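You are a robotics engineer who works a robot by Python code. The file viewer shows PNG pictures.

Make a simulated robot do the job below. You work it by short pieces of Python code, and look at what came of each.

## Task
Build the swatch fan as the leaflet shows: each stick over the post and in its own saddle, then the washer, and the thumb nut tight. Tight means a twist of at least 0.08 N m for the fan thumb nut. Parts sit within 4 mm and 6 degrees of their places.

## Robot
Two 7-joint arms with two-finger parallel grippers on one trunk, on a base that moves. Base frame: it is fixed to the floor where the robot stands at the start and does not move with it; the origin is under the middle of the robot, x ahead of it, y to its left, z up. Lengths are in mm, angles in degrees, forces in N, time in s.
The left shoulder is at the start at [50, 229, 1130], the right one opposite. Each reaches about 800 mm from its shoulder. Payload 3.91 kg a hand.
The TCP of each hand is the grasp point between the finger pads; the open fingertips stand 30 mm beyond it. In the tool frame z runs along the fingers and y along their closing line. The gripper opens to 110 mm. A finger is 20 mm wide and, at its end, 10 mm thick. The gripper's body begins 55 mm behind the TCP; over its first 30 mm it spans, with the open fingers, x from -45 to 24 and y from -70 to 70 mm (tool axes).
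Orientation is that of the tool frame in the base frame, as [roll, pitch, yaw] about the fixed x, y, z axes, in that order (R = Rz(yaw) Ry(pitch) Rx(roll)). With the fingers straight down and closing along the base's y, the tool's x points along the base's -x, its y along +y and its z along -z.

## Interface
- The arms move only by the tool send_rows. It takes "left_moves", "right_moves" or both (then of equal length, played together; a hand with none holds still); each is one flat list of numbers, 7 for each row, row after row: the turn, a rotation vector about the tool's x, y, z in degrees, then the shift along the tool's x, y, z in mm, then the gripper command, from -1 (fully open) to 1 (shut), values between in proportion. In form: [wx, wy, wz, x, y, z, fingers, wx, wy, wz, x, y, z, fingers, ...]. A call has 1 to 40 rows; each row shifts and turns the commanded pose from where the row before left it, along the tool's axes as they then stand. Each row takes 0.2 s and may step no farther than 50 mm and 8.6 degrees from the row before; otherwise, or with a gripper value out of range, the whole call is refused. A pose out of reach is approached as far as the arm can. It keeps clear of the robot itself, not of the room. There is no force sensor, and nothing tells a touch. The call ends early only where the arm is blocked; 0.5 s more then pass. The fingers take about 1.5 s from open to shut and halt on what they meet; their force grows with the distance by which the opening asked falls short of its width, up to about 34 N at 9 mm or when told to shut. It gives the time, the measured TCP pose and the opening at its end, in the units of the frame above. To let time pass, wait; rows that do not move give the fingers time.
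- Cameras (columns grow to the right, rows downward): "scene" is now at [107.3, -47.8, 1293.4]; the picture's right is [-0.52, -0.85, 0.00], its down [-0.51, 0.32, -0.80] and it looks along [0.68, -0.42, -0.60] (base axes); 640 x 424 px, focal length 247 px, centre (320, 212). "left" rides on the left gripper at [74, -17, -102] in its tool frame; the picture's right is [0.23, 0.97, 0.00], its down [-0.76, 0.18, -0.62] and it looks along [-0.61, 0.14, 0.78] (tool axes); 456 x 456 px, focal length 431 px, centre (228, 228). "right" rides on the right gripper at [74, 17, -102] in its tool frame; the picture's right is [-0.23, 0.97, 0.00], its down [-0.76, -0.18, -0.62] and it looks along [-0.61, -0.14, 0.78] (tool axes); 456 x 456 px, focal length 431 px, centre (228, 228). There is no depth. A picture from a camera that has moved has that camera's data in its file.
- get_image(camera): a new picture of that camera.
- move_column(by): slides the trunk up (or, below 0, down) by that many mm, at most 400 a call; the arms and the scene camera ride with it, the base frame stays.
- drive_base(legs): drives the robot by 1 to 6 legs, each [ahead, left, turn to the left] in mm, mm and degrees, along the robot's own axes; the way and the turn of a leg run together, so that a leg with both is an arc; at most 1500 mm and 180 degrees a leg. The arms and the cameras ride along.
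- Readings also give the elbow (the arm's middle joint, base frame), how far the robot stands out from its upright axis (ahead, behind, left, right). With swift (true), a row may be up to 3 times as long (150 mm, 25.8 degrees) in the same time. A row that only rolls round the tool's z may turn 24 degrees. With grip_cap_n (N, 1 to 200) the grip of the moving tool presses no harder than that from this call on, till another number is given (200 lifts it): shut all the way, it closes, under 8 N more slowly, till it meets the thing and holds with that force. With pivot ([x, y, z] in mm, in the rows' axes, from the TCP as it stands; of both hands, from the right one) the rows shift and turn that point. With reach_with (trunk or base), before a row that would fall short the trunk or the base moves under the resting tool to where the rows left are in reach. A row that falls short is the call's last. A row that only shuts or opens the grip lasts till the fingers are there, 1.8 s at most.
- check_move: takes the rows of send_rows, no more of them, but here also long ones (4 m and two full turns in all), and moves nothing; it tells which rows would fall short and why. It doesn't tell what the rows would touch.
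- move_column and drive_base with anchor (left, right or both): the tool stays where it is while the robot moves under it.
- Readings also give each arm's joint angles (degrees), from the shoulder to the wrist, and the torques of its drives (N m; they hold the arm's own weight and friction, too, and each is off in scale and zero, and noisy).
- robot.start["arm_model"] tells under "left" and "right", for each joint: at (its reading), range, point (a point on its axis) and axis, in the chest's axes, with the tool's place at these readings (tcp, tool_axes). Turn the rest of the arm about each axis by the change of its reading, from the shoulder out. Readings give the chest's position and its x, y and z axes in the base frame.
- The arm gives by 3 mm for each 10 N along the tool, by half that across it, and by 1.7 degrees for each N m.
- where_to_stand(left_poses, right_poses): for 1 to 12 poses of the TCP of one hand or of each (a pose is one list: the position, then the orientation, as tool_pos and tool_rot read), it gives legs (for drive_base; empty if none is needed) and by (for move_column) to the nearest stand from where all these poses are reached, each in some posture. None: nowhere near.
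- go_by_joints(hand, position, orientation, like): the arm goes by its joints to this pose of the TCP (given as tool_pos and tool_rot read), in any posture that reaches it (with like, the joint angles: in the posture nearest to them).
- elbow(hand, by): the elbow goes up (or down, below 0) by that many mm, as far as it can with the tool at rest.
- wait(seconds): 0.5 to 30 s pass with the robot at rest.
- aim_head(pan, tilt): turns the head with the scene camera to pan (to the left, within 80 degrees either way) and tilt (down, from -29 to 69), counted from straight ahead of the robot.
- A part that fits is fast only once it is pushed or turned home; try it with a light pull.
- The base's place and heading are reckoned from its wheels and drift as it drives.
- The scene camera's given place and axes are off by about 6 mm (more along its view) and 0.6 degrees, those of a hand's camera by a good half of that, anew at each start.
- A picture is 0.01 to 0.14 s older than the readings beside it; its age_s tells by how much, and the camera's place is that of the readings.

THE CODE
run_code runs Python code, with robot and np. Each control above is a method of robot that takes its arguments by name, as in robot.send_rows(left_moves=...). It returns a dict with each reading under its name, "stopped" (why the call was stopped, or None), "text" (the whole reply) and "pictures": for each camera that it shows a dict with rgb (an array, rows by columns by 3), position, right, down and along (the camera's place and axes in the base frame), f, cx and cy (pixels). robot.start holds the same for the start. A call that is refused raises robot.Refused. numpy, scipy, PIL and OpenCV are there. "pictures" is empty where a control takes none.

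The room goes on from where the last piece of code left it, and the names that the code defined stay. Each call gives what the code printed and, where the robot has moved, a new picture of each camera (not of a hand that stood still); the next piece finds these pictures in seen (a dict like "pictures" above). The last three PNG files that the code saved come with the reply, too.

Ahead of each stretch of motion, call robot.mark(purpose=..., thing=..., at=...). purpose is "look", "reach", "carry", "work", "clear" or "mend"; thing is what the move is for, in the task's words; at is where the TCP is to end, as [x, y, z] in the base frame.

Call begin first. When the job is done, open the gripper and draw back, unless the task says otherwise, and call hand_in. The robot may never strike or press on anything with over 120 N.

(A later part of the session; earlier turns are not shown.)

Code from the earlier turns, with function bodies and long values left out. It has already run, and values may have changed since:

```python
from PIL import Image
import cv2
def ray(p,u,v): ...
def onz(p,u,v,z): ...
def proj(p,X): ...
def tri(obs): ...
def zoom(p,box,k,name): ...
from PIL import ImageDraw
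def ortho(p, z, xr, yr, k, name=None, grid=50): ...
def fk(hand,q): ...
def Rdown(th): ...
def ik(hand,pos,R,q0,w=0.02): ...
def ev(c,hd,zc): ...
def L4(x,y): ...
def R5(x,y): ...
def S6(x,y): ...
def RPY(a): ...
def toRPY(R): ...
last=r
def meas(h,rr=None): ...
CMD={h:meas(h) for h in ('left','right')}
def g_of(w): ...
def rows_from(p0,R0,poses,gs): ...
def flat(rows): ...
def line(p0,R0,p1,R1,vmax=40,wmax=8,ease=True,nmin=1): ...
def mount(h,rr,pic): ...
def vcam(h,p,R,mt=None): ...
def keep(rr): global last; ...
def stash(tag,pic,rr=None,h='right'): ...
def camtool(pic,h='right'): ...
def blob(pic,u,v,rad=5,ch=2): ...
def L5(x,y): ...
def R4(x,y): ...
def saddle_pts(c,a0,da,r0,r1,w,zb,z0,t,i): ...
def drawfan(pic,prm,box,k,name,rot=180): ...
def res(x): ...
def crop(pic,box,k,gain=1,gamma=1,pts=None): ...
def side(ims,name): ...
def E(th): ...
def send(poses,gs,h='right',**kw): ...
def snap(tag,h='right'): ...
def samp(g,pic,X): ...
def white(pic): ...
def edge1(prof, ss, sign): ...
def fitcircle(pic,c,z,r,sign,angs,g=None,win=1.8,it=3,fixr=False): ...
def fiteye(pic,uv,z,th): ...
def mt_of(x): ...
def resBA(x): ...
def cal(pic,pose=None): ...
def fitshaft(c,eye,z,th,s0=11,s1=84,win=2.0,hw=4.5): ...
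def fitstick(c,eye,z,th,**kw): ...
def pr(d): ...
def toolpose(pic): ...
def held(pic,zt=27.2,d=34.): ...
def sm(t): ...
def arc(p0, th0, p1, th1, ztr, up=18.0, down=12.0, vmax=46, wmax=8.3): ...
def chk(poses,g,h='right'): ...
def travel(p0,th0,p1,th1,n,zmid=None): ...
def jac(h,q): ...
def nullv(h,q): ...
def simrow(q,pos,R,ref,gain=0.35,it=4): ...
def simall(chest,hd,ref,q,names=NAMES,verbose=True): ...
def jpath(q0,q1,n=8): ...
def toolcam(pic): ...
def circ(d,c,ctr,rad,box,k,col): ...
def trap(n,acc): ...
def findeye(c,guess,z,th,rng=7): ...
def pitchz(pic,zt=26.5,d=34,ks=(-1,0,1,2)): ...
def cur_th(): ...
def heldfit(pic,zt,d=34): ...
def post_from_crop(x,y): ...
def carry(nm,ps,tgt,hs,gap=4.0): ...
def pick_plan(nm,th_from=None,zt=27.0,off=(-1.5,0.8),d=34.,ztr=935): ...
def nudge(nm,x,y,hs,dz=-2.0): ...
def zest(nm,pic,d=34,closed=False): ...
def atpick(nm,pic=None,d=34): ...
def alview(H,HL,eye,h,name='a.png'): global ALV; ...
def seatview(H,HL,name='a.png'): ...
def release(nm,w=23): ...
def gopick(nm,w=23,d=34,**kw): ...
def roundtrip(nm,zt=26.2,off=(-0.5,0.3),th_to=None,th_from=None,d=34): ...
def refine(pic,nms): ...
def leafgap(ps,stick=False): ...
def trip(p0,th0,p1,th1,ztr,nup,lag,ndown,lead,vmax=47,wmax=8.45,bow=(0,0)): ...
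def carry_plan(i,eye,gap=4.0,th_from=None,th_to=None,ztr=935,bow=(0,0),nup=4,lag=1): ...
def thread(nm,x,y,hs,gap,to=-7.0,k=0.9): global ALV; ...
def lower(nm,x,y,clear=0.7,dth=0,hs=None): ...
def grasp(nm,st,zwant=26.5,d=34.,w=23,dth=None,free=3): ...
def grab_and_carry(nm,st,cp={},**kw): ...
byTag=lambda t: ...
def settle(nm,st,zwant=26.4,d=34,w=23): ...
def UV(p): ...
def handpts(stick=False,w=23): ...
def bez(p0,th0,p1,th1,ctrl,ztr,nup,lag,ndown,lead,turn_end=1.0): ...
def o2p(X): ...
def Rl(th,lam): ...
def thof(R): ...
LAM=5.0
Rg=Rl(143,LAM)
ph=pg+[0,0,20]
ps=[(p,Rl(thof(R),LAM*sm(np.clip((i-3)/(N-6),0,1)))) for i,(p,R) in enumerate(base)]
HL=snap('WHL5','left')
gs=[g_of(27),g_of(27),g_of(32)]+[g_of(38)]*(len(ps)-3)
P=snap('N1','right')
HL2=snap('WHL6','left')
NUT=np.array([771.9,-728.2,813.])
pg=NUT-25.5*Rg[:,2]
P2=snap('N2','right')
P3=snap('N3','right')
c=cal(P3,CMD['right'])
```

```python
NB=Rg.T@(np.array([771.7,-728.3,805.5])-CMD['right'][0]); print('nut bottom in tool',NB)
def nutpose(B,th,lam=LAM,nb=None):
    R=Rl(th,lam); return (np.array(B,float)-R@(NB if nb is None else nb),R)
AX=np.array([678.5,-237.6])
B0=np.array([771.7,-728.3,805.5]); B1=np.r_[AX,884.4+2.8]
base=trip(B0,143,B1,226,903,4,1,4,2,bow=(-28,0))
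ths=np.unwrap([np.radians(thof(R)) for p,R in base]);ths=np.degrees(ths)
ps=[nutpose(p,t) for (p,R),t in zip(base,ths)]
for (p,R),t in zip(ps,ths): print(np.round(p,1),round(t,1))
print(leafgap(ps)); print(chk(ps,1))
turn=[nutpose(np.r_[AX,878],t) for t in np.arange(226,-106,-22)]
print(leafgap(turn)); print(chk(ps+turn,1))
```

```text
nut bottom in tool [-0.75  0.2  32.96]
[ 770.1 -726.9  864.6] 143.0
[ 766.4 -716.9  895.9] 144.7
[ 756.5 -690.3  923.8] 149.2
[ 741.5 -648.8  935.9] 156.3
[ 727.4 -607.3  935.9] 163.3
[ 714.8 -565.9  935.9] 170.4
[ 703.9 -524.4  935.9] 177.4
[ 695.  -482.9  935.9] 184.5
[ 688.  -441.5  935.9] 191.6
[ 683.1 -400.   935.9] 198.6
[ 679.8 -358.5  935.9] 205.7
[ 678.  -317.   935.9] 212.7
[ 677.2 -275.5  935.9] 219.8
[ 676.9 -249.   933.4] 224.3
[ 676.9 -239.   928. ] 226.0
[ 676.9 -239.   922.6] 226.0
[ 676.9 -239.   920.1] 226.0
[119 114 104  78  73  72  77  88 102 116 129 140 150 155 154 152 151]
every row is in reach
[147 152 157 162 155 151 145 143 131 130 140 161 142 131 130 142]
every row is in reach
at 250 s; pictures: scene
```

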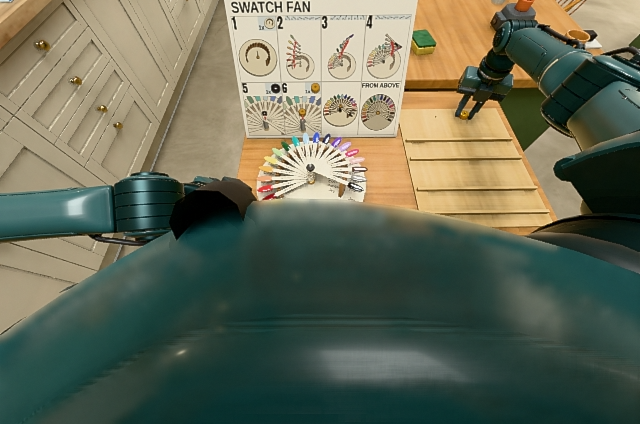

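```python
ths2=np.r_[143,ths[:-1]]
ps=[nutpose(p,t) for (p,R),t in zip(base,ths2)]
print(leafgap(ps).min(),chk(ps,1))
robot.mark(purpose='carry',thing='thumb nut',at=list(np.round(nutpose(np.r_[AX,880],226)[0],1)))
send(ps,1); print(last['right_joint torques'])
H=snap('NH1','right');HL=snap('NHL1','left')
c=cal(H,CMD['right'])
side([crop(H,(175,95,275,215),6),crop(HL,(165,195,235,275),9,1.1,0.8).rotate(180)],'a.png')
side([ortho(c,872.3,(655,705),(-262,-212),14,None,5),ortho(c,887.2+12.5,(655,705),(-262,-212),14,None,5)],'b.png')
```

```text
67 every row is in reach
n=17 stopped None cmd [ 676.88 -238.99  920.1 ] err [ 0.92 -0.81 -1.9 ] rot [ 0.21  0.21 -0.67] w 25.0 q [  67   34  -77  106   70  -90 -156]
[12.61, 0.18, 5.77, 1.37, -0.09, 0.07, 0.0]
at 254 s; pictures: scene, right, a.png, b.png
```

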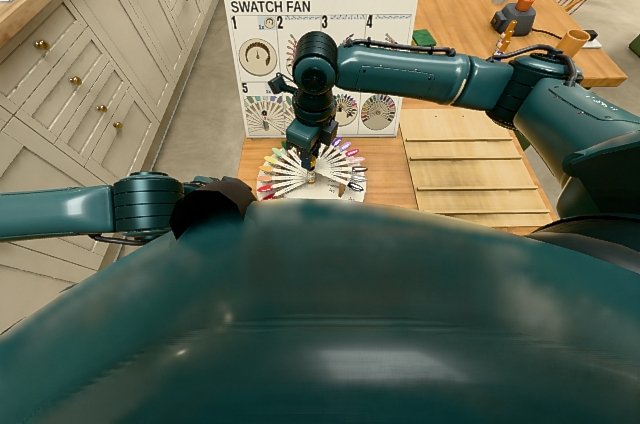

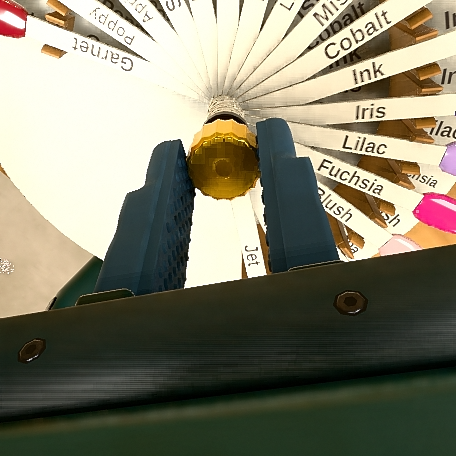

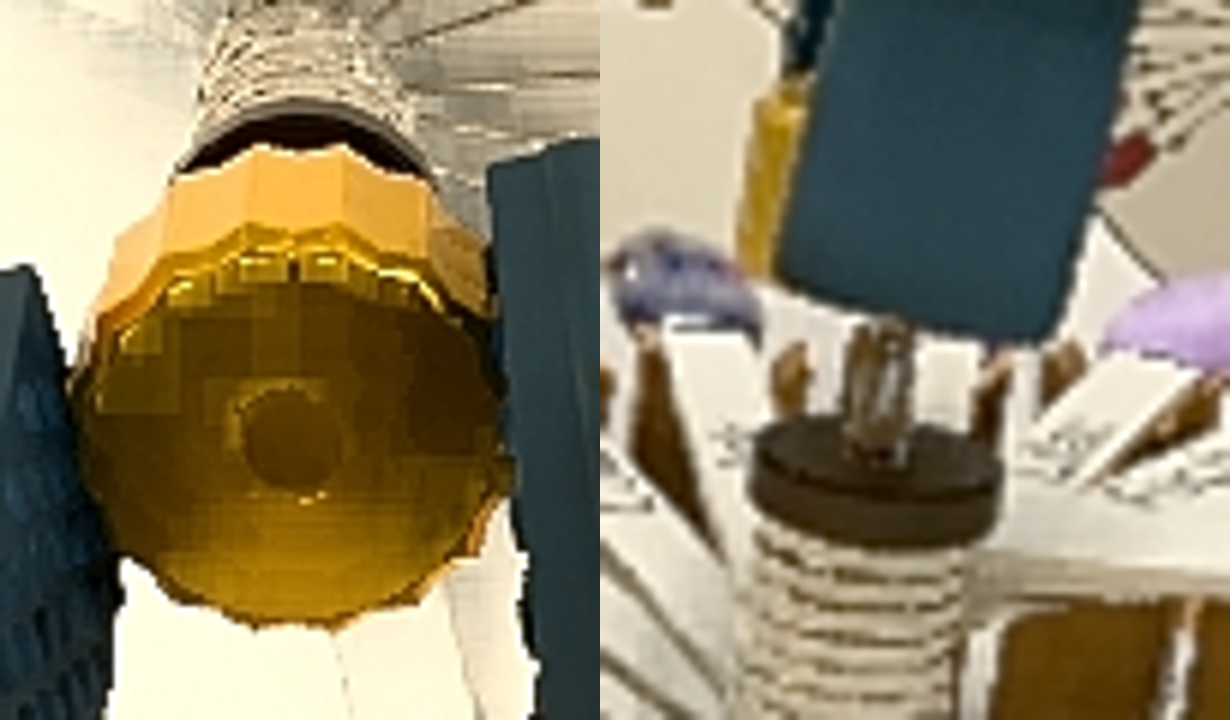

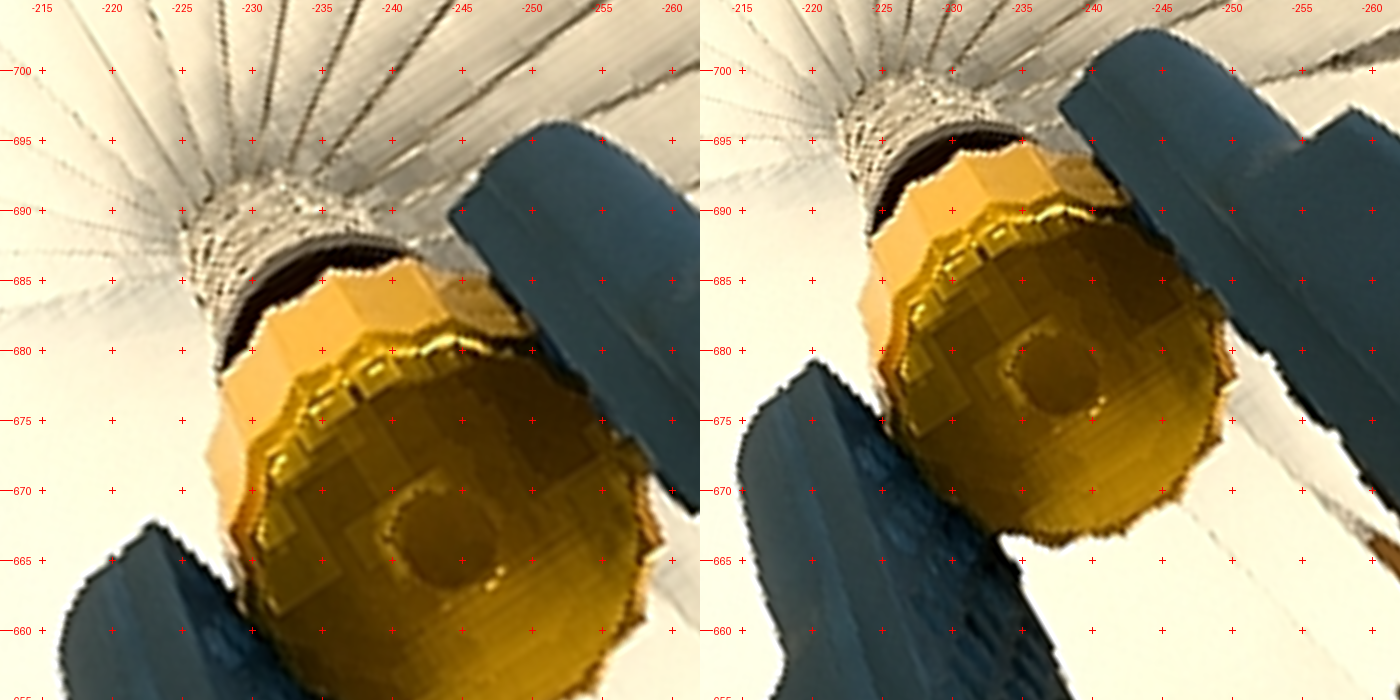

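```python
c=cal(H,CMD['right'])
def ring(c,ctr,r,angs): return [proj(c,np.array(ctr)+r*E(a)) for a in angs]
box=(190,100,260,150);k=14
im=crop(H,box,k,1.0,1.0);d=ImageDraw.Draw(im)
def dots(d,pts,box,k,col):
    for u,v in pts:
        x,y=(u+.5-box[0])*k,(v+.5-box[1])*k; d.ellipse([x-2,y-2,x+2,y+2],fill=col)
for z,col in ((873.7,(255,0,0)),(869.5,(0,200,0))): dots(d,ring(c,np.r_[AX,z],9.6,range(-30,100,6)),box,k,col)
dots(d,ring(c,np.r_[AX,887.2],12.5,range(-40,110,6)),box,k,(0,0,255))
dots(d,ring(c,np.r_[AX,899.2],12.5,range(-40,110,6)),box,k,(0,0,255))
im.save('a.png')
g=H['rgb'].astype(float).mean(2)
# washer silhouette (bottom edge), dark inside -> bright outside
print(fitcircle(c,AX,869.5,9.6,+1,np.arange(-15,80,2.),g=g,win=1.2,fixr=True))
print(fitcircle(c,AX,873.7,9.6,+1,np.arange(-5,75,2.),g=g,win=0.8,fixr=True))
print(c['position'])
```

```text
(array([ 678.08, -237.51]), 9.6, np.float64(0.10614962817483242), 48)
(array([ 678.37, -237.16]), 9.6, np.float64(0.0721408406672781), 40)
[ 734.83 -206.97 1030.91]
at 254 s; pictures: a.png
```

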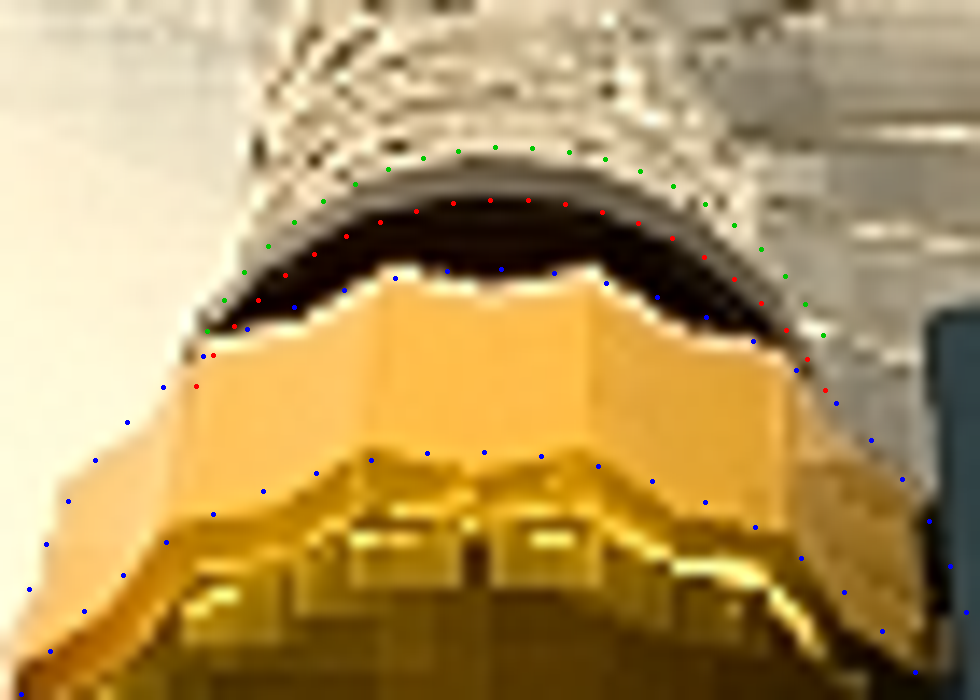

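```python
tg=nutpose(np.r_[AX+[0.2,-0.1],881.0],226)
send(line(*CMD['right'],*tg,vmax=3,nmin=3),1); print(last['right_joint torques'])
H2=snap('NH2','right');HL2=snap('NHL2','left')
side([crop(H2,(175,95,275,215),6),crop(HL2,(165,195,235,275),9,1.1,0.8).rotate(180)],'a.png')
```

```text
n=3 stopped None cmd [ 677.08 -239.09  913.9 ] err [-0.38 -0.61  0.4 ] rot [ 0.28  0.14 -0.67] w 25.0 q [  66   34  -77  106   69  -90 -156]
[12.09, 0.44, 5.95, 1.26, -0.01, 0.1, -0.07]
at 255 s; pictures: scene, right, a.png
```

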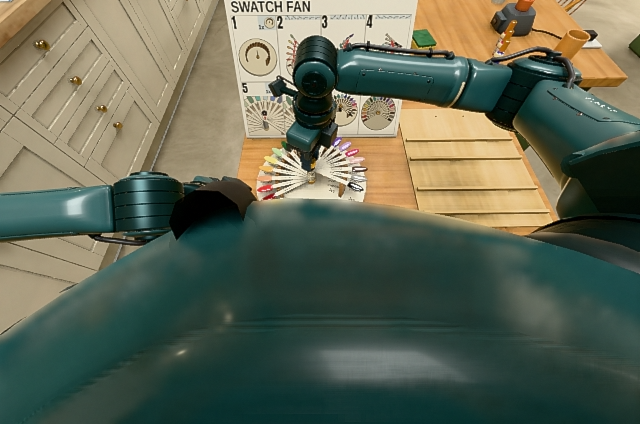

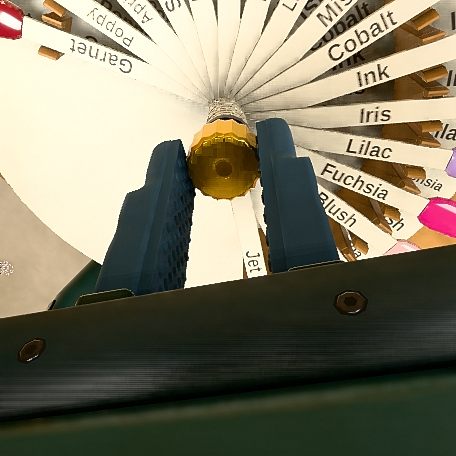

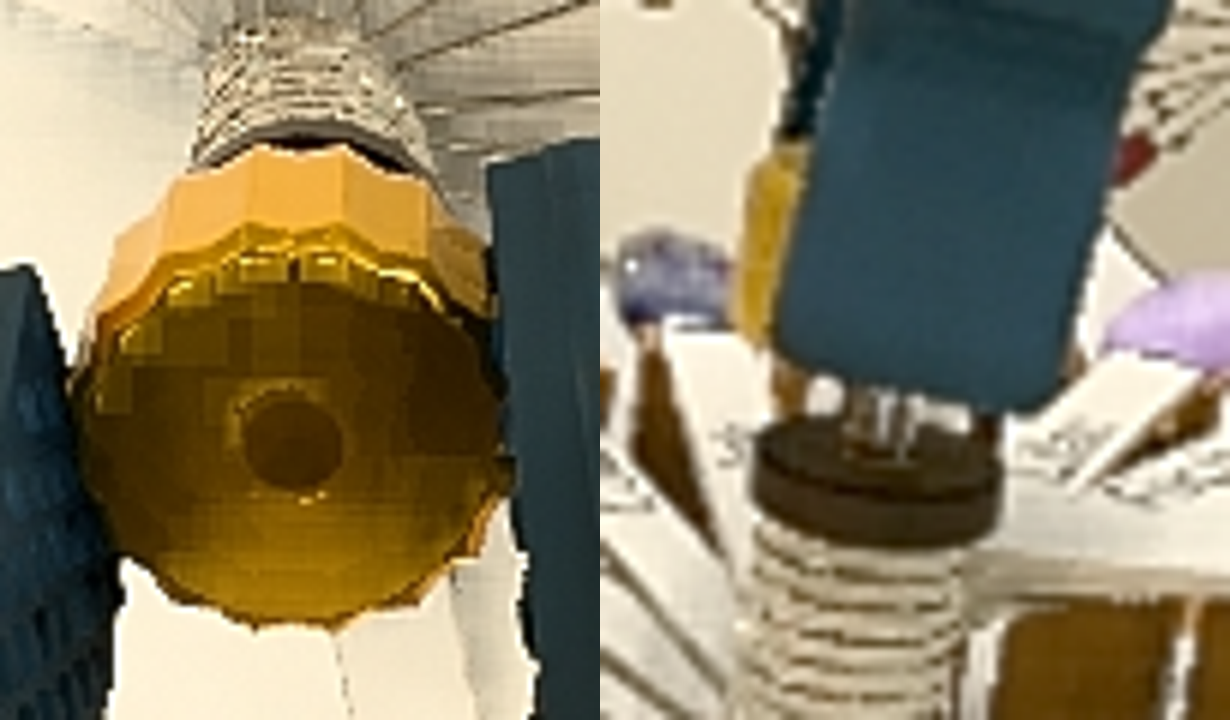

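```python
tg=nutpose(np.r_[AX+[0.2,-0.1],879.0],226)
send(line(*CMD['right'],*tg,vmax=3,nmin=2),1); print(last['right_joint torques'])
H3=snap('NH3','right');HL3=snap('NHL3','left')
side([crop(H3,(175,95,275,215),6),crop(HL3,(165,195,235,275),9,1.1,0.8).rotate(180)],'a.png')
```

```text
n=2 stopped None cmd [ 677.08 -239.09  911.9 ] err [ 0.82 -1.21 -1.7 ] rot [ 0.28  0.14 -0.67] w 25.0 q [  66   34  -77  106   69  -90 -157]
[12.19, 0.06, 5.77, 1.49, -0.12, 0.12, -0.05]
at 256 s; pictures: scene, a.png
```

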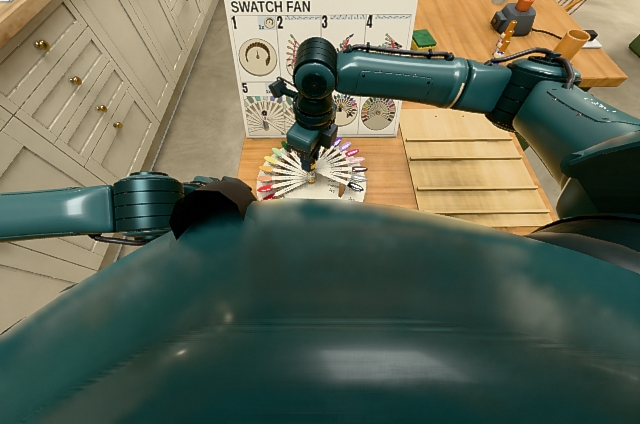

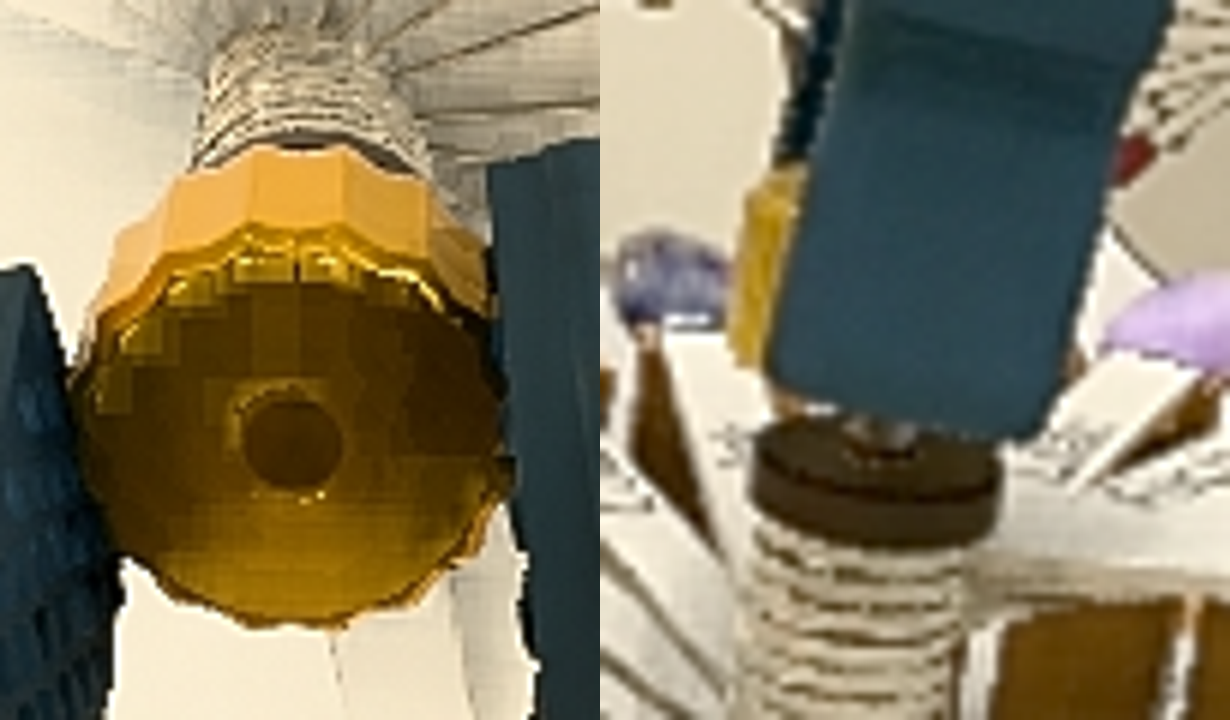

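```python
tg=nutpose(np.r_[AX+[0.2,-0.1],876.0],226)
send(line(*CMD['right'],*tg,vmax=3,nmin=2),1); print(last['right_joint torques'])
H4=snap('NH4','right');HL4=snap('NHL4','left')
side([crop(H4,(175,95,275,215),6),crop(HL4,(165,195,235,275),9,1.1,0.8).rotate(180)],'a.png')
```

```text
n=2 stopped None cmd [ 677.08 -239.09  908.9 ] err [ 0.22 -0.51  2.2 ] rot [ 0.21  0.07 -0.68] w 24.9 q [  66   34  -77  106   69  -89 -157]
[10.55, 0.97, 4.61, 1.32, -0.17, 0.25, 0.0]
at 257 s; pictures: scene, a.png
```

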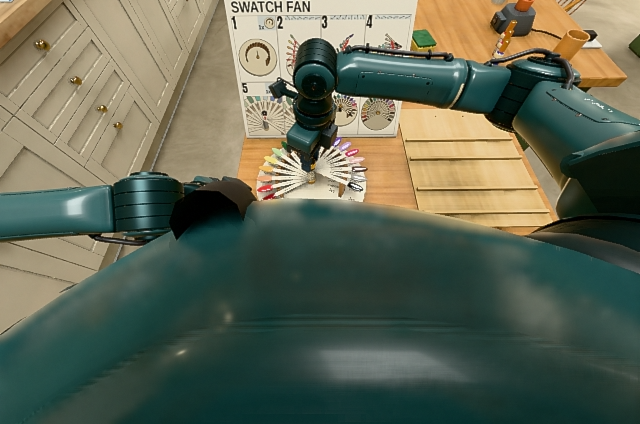

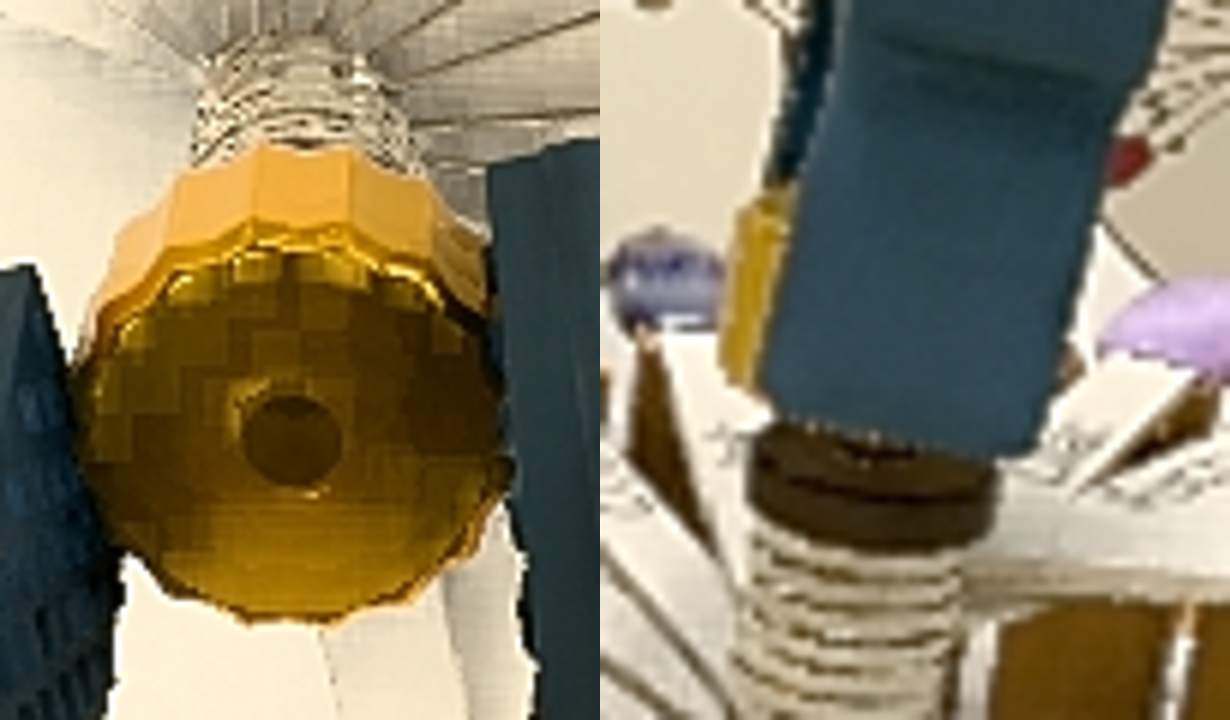

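```python
def flow(A,B,pts,w=14):
    a=cv2.cvtColor(A['rgb'],cv2.COLOR_RGB2GRAY).astype(np.float32);b=cv2.cvtColor(B['rgb'],cv2.COLOR_RGB2GRAY).astype(np.float32)
    a=cv2.GaussianBlur(a,(0,0),1);b=cv2.GaussianBlur(b,(0,0),1)
    out=[]
    for u,v in pts:
        T=a[v-w:v+w+1,u-w:u+w+1];m=25
        x0,y0=max(u-w-m,0),max(v-w-m,0)
        r=cv2.matchTemplate(b[y0:v+w+m+1,x0:u+w+m+1],T,cv2.TM_CCOEFF_NORMED)
        j,i=np.unravel_index(r.argmax(),r.shape)
        def sub(l,c_,r_): return 0.5*(l-r_)/(l-2*c_+r_)
        try: di=sub(r[j,i-1],r[j,i],r[j,i+1]);dj=sub(r[j-1,i],r[j,i],r[j+1,i])
        except IndexError: di=dj=0
        out.append((x0+i+di-(u-w),y0+j+dj-(v-w),r.max()))
    return np.array(out)
# points in the (un-rotated) left picture
FP={'garnet':(330,98),'apricot':(375,152),'forest':(335,224),'jet saddle':(100,135),'pebbletip':(60,207),'postfoot':(212,155),'leaflet6':(355,332),'leaflet nut':(315,278),'bottles':(85,295)}
for A,B in ((HL,HL3),(HL3,HL4),(byTag('WHL1'),HL)):
    print({k:tuple(np.round(f,2)) for k,f in zip(FP,flow(A,B,list(FP.values())).tolist())})
Image.fromarray(HL4['rgb']).rotate(180).resize((912,912),Image.BICUBIC).save('a.png')
```

```text
{'garnet': (np.float64(-0.12), np.float64(-0.07), np.float64(1.0)), 'apricot': (np.float64(-0.45), np.float64(-0.05), np.float64(0.99)), 'forest': (np.float64(-0.05), np.float64(-0.01), np.float64(1.0)), 'jet saddle': (np.float64(-0.03), np.float64(-0.03), np.float64(1.0)), 'pebbletip': (np.float64(-0.02), np.float64(-0.0), np.float64(1.0)), 'postfoot': (np.float64(0.0), np.float64(-0.07), np.float64(0.99)), 'leaflet6': (np.float64(-0.04), np.float64(-0.03), np.float64(1.0)), 'leaflet nut': (np.float64(-0.04), np.float64(-0.02), np.float64(1.0)), 'bottles': (np.float64(0.03), np.float64(-0.03), np.float64(1.0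))}
{'garnet': (np.float64(0.04), np.float64(0.0), np.float64(1.0)), 'apricot': (np.float64(-1.42), np.float64(-0.08), np.float64(0.98)), 'forest': (np.float64(0.53), np.float64(-0.08), np.float64(0.98)), 'jet saddle': (np.float64(0.4), np.float64(-0.18), np.float64(1.0)), 'pebbletip': (np.float64(0.78), np.float64(-0.12), np.float64(0.98)), 'postfoot': (np.float64(0.11), np.float64(-0.11), np.float64(0.98)), 'leaflet6': (np.float64(0.3), np.float64(-0.39), np.float64(0.98)), 'leaflet nut': (np.float64(0.26), np.float64(-0.29), np.float64(0.99)), 'bottles': (np.float64(0.29), np.float64(-0.2), np.float64(0.99))}
{'garnet': (np.float64(-0.11), np.float64(-0.06), np.float64(0.99)), 'apricot': (np.float64(0.75), np.float64(-0.04), np.float64(0.99)), 'forest': (np.float64(-0.09), np.float64(0.07), np.float64(1.0)), 'jet saddle': (np.float64(-0.02), np.float64(0.05), np.float64(1.0)), 'pebbletip': (np.float64(-0.58), np.float64(0.03), np.float64(0.98)), 'postfoot': (np.float64(0.05), np.float64(-0.04), np.float64(0.98)), 'leaflet6': (np.float64(-0.03), np.float64(0.07), np.float64(1.0)), 'leaflet nut': (np.float64(-0.01), np.float64(0.06), np.float64(1.0)), 'bottles': (np.float64(0.01), np.float64(0.09), np.float64(1.0))}
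at 257 s; pictures: a.png
```

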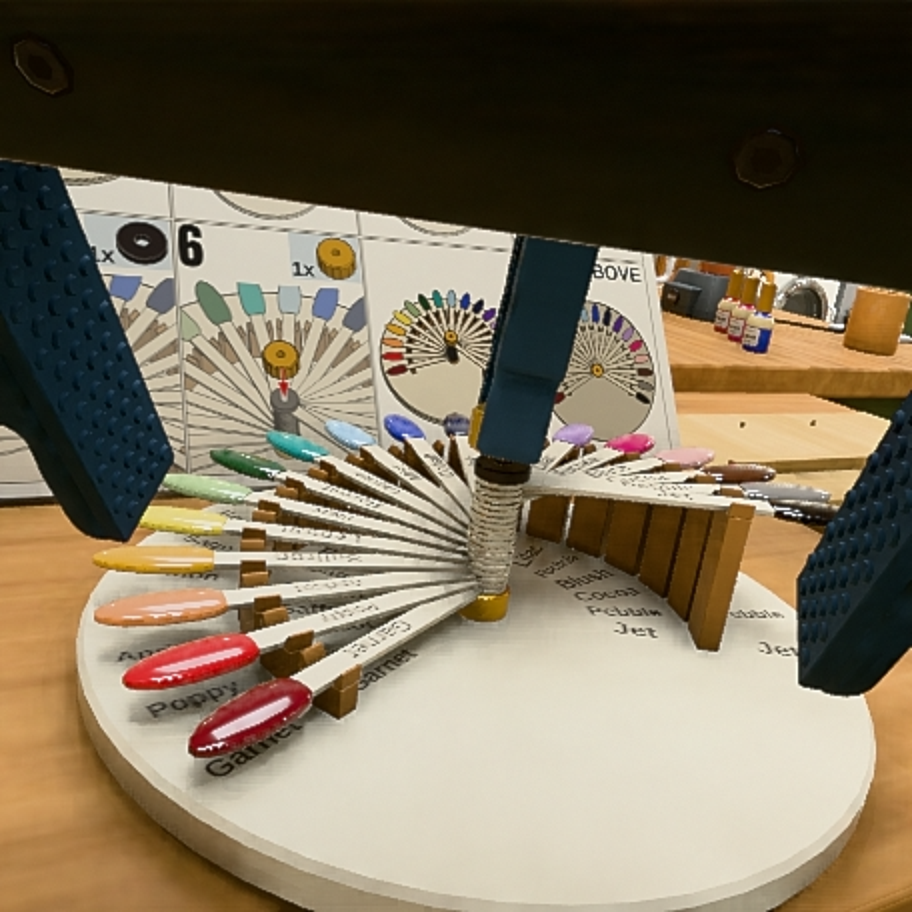

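```python
AXc=AX+[0.2,-0.1]
robot.mark(purpose='work',thing='thumb nut',at=list(np.round(nutpose(np.r_[AXc,875.6],130)[0],1)))
s_=trap(14,2.5)
ps=[nutpose(np.r_[AXc,876-0.4*s],226-96*s) for s in s_]
print(np.diff(np.r_[0,s_]).max()*96)
send(ps,1); print(last['right_joint torques'])
H5=snap('NH5','right');HL5=snap('NHL5','left')
side([crop(H5,(175,95,275,215),6),crop(HL5,(165,195,235,275),9,1.1,0.8).rotate(180)],'a.png')
def fl(A,B): print({k:np.round(f[:2],1).tolist() for k,f in zip(FP,flow(A,B,list(FP.values())))})
fl(HL4,HL5)
```

```text
8.163265306122453
n=14 stopped None cmd [ 677.49 -235.95  908.5 ] err [ 0.51 -1.05  1.4 ] rot [ 0.28 -0.02 -0.28] w 24.9 q [  60   28  -70  104   61 -102  -62]
[11.74, -0.12, 4.46, 1.81, 0.03, 0.01, 0.03]
{'garnet': [-0.0, 0.0], 'apricot': [0.1, -0.0], 'forest': [-0.1, 0.1], 'jet saddle': [-0.2, 0.0], 'pebbletip': [-0.4, 0.1], 'postfoot': [-0.1, -0.0], 'leaflet6': [-0.2, 0.1], 'leaflet nut': [-0.1, 0.1], 'bottles': [-0.1, 0.1]}
at 260 s; pictures: scene, right, a.png
```

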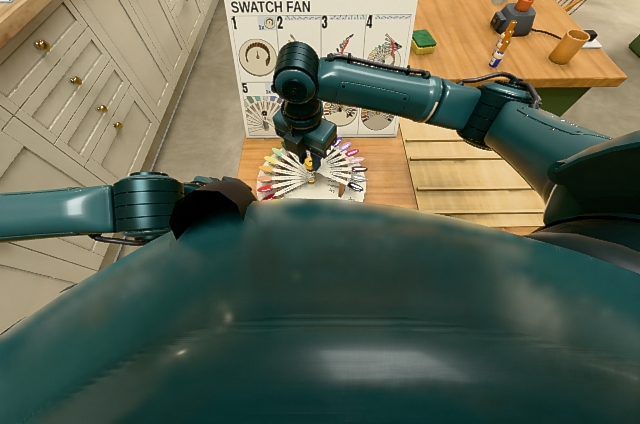

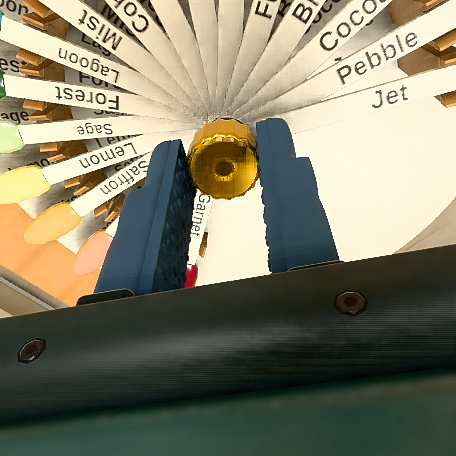

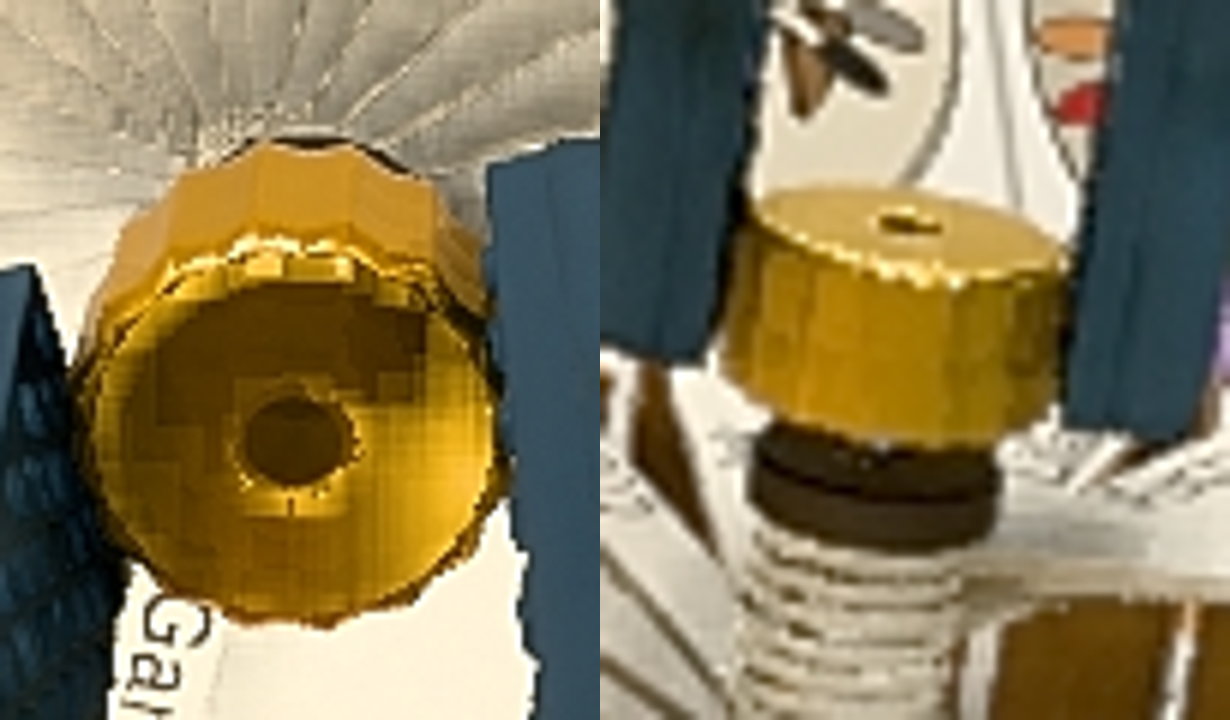

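```python
s_=trap(17,2.5)
print(np.diff(np.r_[0,s_]).max()*234)
ps=[nutpose(np.r_[AXc,875.6-1.0*s],130-234*s) for s in s_]
robot.mark(purpose='work',thing='thumb nut',at=list(np.round(ps[-1][0],1)))
send(ps,1,swift=True); print(last['right_joint torques'])
H6=snap('NH6','right');HL6=snap('NHL6','left')
side([crop(H6,(175,95,275,215),6),crop(HL6,(165,195,235,275),9,1.1,0.8).rotate(180)],'a.png')
fl(HL5,HL6)
```

```text
15.853658536585375
n=17 stopped None cmd [ 677.99 -239.71  907.5 ] err [ 1.31 -1.09  2.5 ] rot [ 0.   0.  -0.4] w 24.5 q [  50   28  -56  104   59 -103  165]
[9.63, 0.57, 3.9, 2.13, -0.2, 0.01, -0.03]
{'garnet': [0.3, 0.1], 'apricot': [1.0, -0.1], 'forest': [-0.3, 0.1], 'jet saddle': [0.1, 0.1], 'pebbletip': [-0.1, 0.1], 'postfoot': [0.1, 0.1], 'leaflet6': [-0.1, 0.1], 'leaflet nut': [-0.0, 0.1], 'bottles': [0.0, 0.0]}
at 263 s; pictures: scene, right, a.png
```

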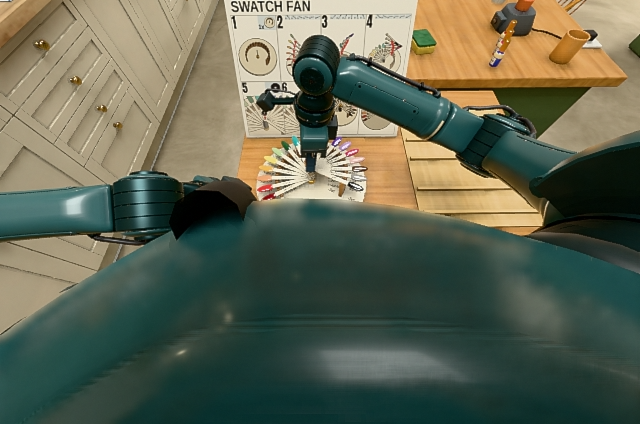

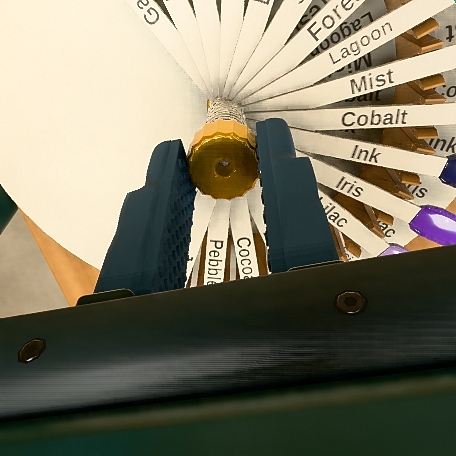

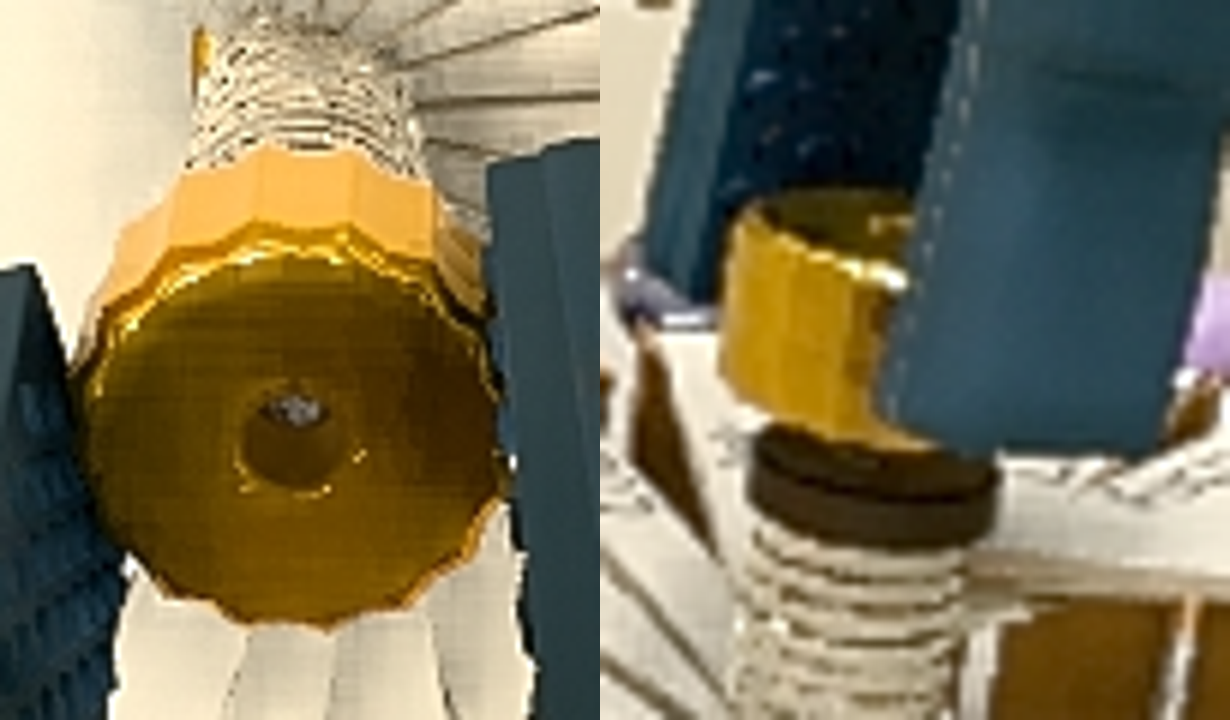

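```python
def prof(P,u0,u1,v0=205,v1=262):
    a=P['rgb'][v0:v1,u0:u1].astype(float).mean(1)
    return a
import matplotlib; matplotlib.use('Agg')
import matplotlib.pyplot as plt
fig,ax=plt.subplots(2,1,figsize=(12,8))
for P_,n in ((HL4,'226'),(HL5,'130'),(HL6,'-104')):
    for j,(u0,u1) in enumerate(((206,210),(212,215))):
        a=prof(P_,u0,u1); ax[j].plot(np.arange(205,262),a[:,0]-a[:,2],'.-',label=n)
ax[0].legend();ax[0].grid();ax[1].grid();fig.savefig('b.png')
side([crop(P_,(185,208,228,262),10,1.2,0.8).rotate(180) for P_ in (HL4,HL5,HL6)],'a.png')
```

```text
Traceback (most recent call last):
  File "code141", line 4, in <module>
    import matplotlib; matplotlib.use('Agg')
    ^^^^^^^^^^^^^^^^^
ModuleNotFoundError: No module named 'matplotlib'
at 263 s; pictures: none, as the robot has not moved
```

```python
for u0,u1 in ((206,210),(212,215)):
    for P_,n in ((HL4,'226'),(HL5,'130'),(HL6,'-104')):
        a=prof(P_,u0,u1,214,260); print(n,np.round(a[:,0]).astype(int).tolist())
side([crop(P_,(185,208,228,262),10,1.2,0.8).rotate(180) for P_ in (HL4,HL5,HL6)],'a.png')
```

```text
226 [44, 30, 33, 33, 32, 27, 15, 32, 32, 36, 33, 22, 41, 48, 33, 28, 26, 26, 28, 29, 30, 29, 29, 29, 29, 28, 29, 29, 28, 28, 28, 27, 27, 28, 28, 27, 28, 27, 27, 27, 28, 28, 29, 30, 29, 29]
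130 [53, 33, 38, 38, 37, 31, 9, 24, 24, 27, 34, 36, 82, 143, 148, 147, 148, 146, 145, 143, 142, 140, 146, 145, 144, 145, 144, 142, 141, 138, 139, 138, 212, 194, 170, 177, 176, 176, 178, 171, 190, 204, 196, 196, 195, 195]
-104 [55, 30, 36, 35, 35, 32, 13, 25, 26, 28, 34, 48, 129, 134, 132, 134, 133, 132, 124, 117, 116, 123, 123, 124, 127, 127, 129, 128, 130, 133, 160, 204, 126, 50, 40, 38, 39, 38, 39, 38, 8, 2, 1, 0, 2, 4]
226 [172, 106, 35, 30, 34, 34, 32, 20, 35, 38, 37, 36, 30, 30, 46, 35, 32, 31, 33, 33, 32, 32, 31, 31, 32, 30, 29, 31, 30, 32, 37, 41, 46, 62, 56, 83, 69, 69, 75, 82, 63, 26, 22, 6, 12, 14]
130 [173, 111, 39, 35, 35, 35, 33, 19, 16, 28, 28, 29, 29, 48, 130, 150, 149, 147, 143, 139, 131, 125, 122, 123, 128, 125, 123, 121, 123, 122, 115, 112, 102, 86, 167, 183, 173, 172, 170, 160, 201, 199, 195, 195, 195, 195]
-104 [177, 114, 43, 33, 38, 37, 38, 25, 23, 30, 27, 25, 29, 76, 155, 152, 151, 149, 150, 148, 146, 146, 147, 154, 155, 154, 154, 152, 149, 148, 148, 154, 151, 181, 120, 40, 37, 36, 35, 26, 3, 2, 0, 3, 8, 1]
at 263 s; pictures: a.png
```

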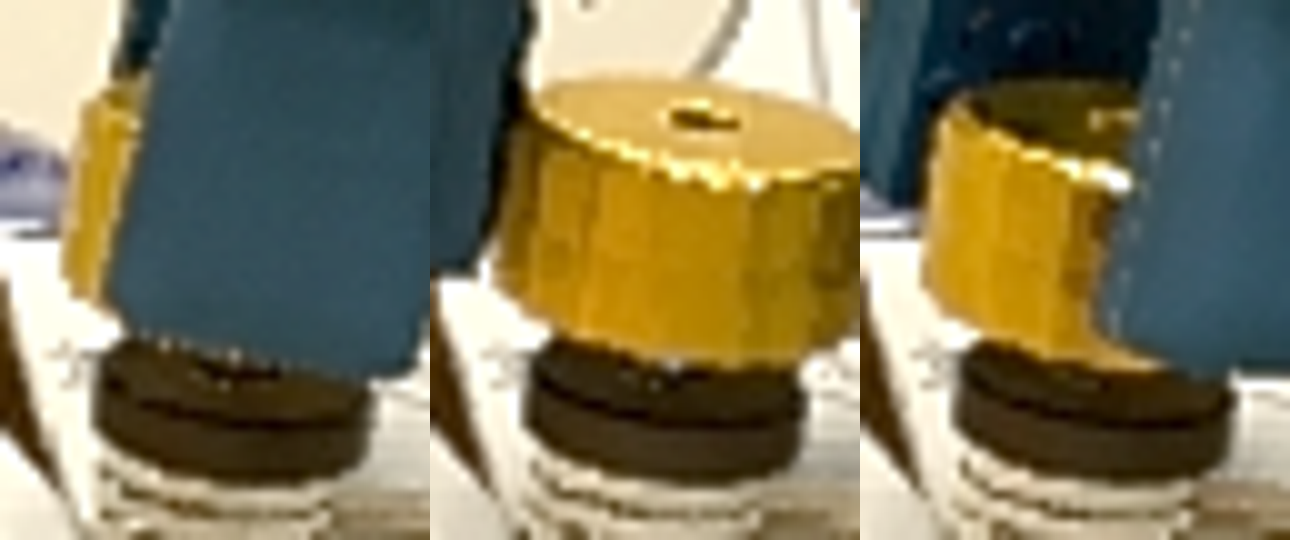

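```python
def ramp(n):
    w=np.ones(n);w[0]=w[-1]=0.5
    return np.cumsum(w)/w.sum()
AXU=np.array([678.5,-237.7])
robot.mark(purpose='work',thing='thumb nut',at=[678.5,-237.7,907.5])
send([CMD['right']],g_of(35))
HL7=snap('NHL7','left')
s_=ramp(15)
ps=[]
for s in s_:
    lam=LAM*(1-min(1,s*2));th=-104+338*s;R=Rl(th,lam);k=lam/LAM
    ps.append((np.r_[k*AXc+(1-k)*AXU,874.6]-R@(NB*[k,k,1]),R))
send(ps,g_of(35),swift=True); print(last['right_joint torques'], last["right joints allow a turn about the tool's z of"])
H8=snap('NH8','right');HL8=snap('NHL8','left')
c=toolcam(H8)
side([ortho(c,-19.5,(-22,22),(-22,22),14,None,5)]+[crop(P_,(185,208,228,262),10,1.2,0.8).rotate(180) for P_ in (HL7,HL8)],'a.png')
```

```text
n=1 stopped None cmd [ 677.99 -239.71  907.5 ] err [ 1.21 -0.39 -0.2 ] rot [ 0.07 -0.12 -0.71] w 34.6 q [  50   28  -56  104   59 -103  165]
n=15 stopped None cmd [ 678.5  -237.7   907.56] err [1.5  0.4  0.44] rot [-0.12 -0.16 -0.3 ] w 34.6 q [  76   32  -90  102   77  -86 -163]
[13.24, 0.0, 5.65, 0.7, 0.03, -0.11, -0.07] [350.0, -10.0]
at 267 s; pictures: scene, right, a.png
```

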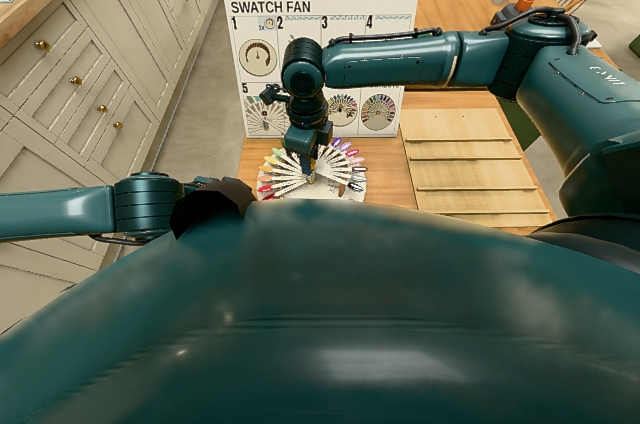

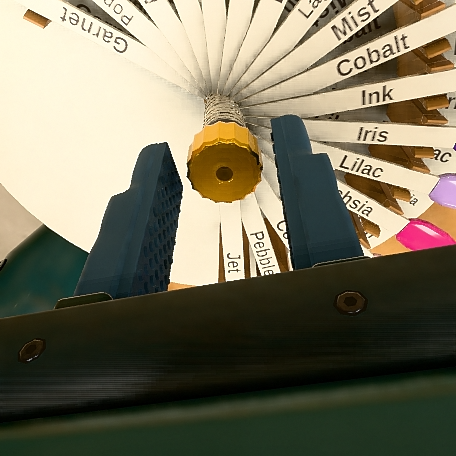

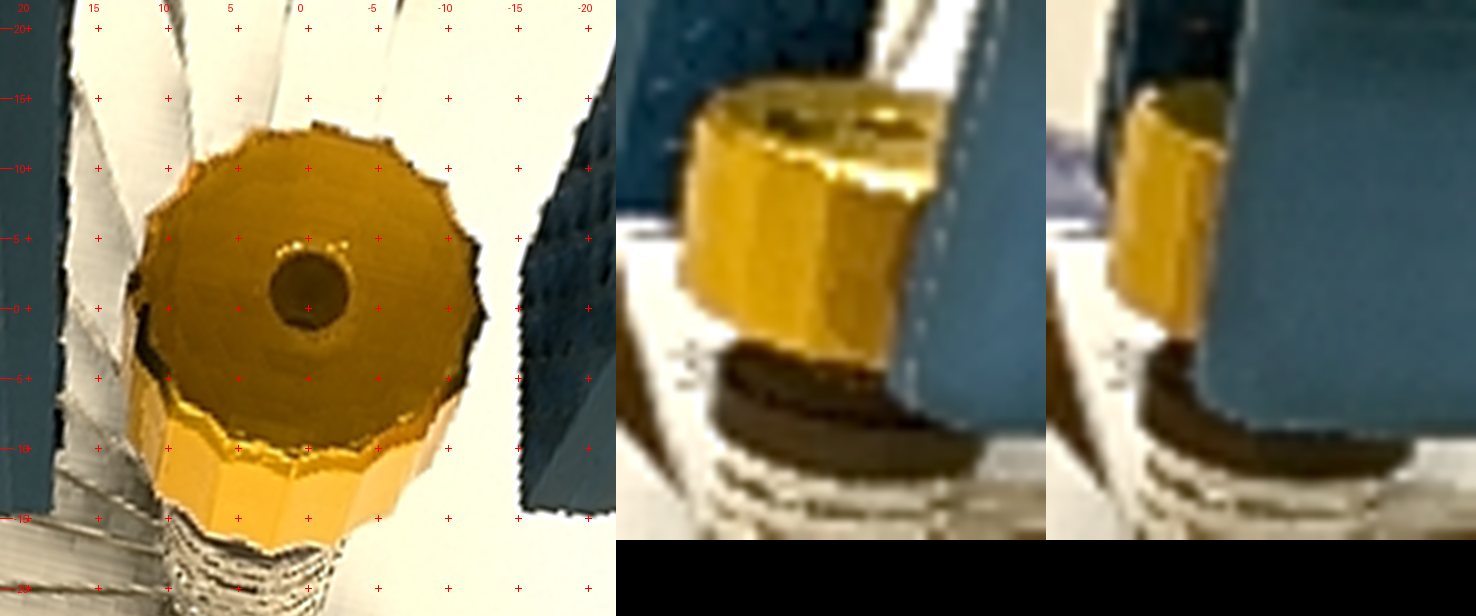

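```python
def stroke(th0,th1,dz,g,n=15,**kw):
    p0=CMD['right'][0]
    ps=[(np.r_[AXU,p0[2]-dz*s],Rdown(th0+(th1-th0)*s)) for s in ramp(n)]
    rr=send(ps,g,swift=True,**kw); print('   torques',rr['right_joint torques'],'t',rr['clock'])
    return rr
def edge_nut(P_):
    out=[]
    for u0,u1 in ((206,210),(212,215)):
        a=prof(P_,u0,u1,214,260); y=a[:,0]-a[:,2]
        i=np.argmax((y>70)&(np.arange(len(y))>4)); out.append(214+i-1+(70-y[i-1])/(y[i]-y[i-1]+1e-9))
    return np.round(out,2)
print([edge_nut(P_) for P_ in (HL5,HL6,HL7)])
send([CMD['right']],1,grip_cap_n=12); print(last['right_joint torques'])
stroke(234,-104,1.0,1)
H9=snap('NH9','right');HL9=snap('NHL9','left')
print(edge_nut(HL9)); fl(HL6,HL9)
side([crop(H9,(175,95,275,215),5)]+[crop(P_,(185,208,228,262),10,1.2,0.8).rotate(180) for P_ in (HL6,HL9)],'a.png')
```

```text
[array([226.01, 227.41]), array([225.41, 226.87]), array([225.43, 226.97])]
n=1 stopped None cmd [ 678.5  -237.7   907.56] err [1.6  0.4  0.54] rot [-0.12 -0.16 -0.2 ] w 25.2 q [  76   32  -90  102   77  -86 -163]
[12.92, 0.4, 5.93, 0.98, -0.05, 0.0, 0.0]
n=15 stopped None cmd [ 678.5  -237.7   906.56] err [ 1.3  -0.2   0.94] rot [-0.19  0.05 -0.4 ] w 24.9 q [  54   27  -61  102   60 -105  167]
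   torques [11.76, -0.03, 5.12, 1.52, -0.41, 0.52, 0.0] t 272.0
[224.36 225.46]
{'garnet': [0.4, 0.1], 'apricot': [-1.0, -0.0], 'forest': [0.8, -0.1], 'jet saddle': [0.6, 0.0], 'pebbletip': [0.7, -0.1], 'postfoot': [0.5, -0.1], 'leaflet6': [0.5, -0.2], 'leaflet nut': [0.4, -0.2], 'bottles': [0.3, -0.0]}
at 272 s; pictures: scene, right, a.png
```

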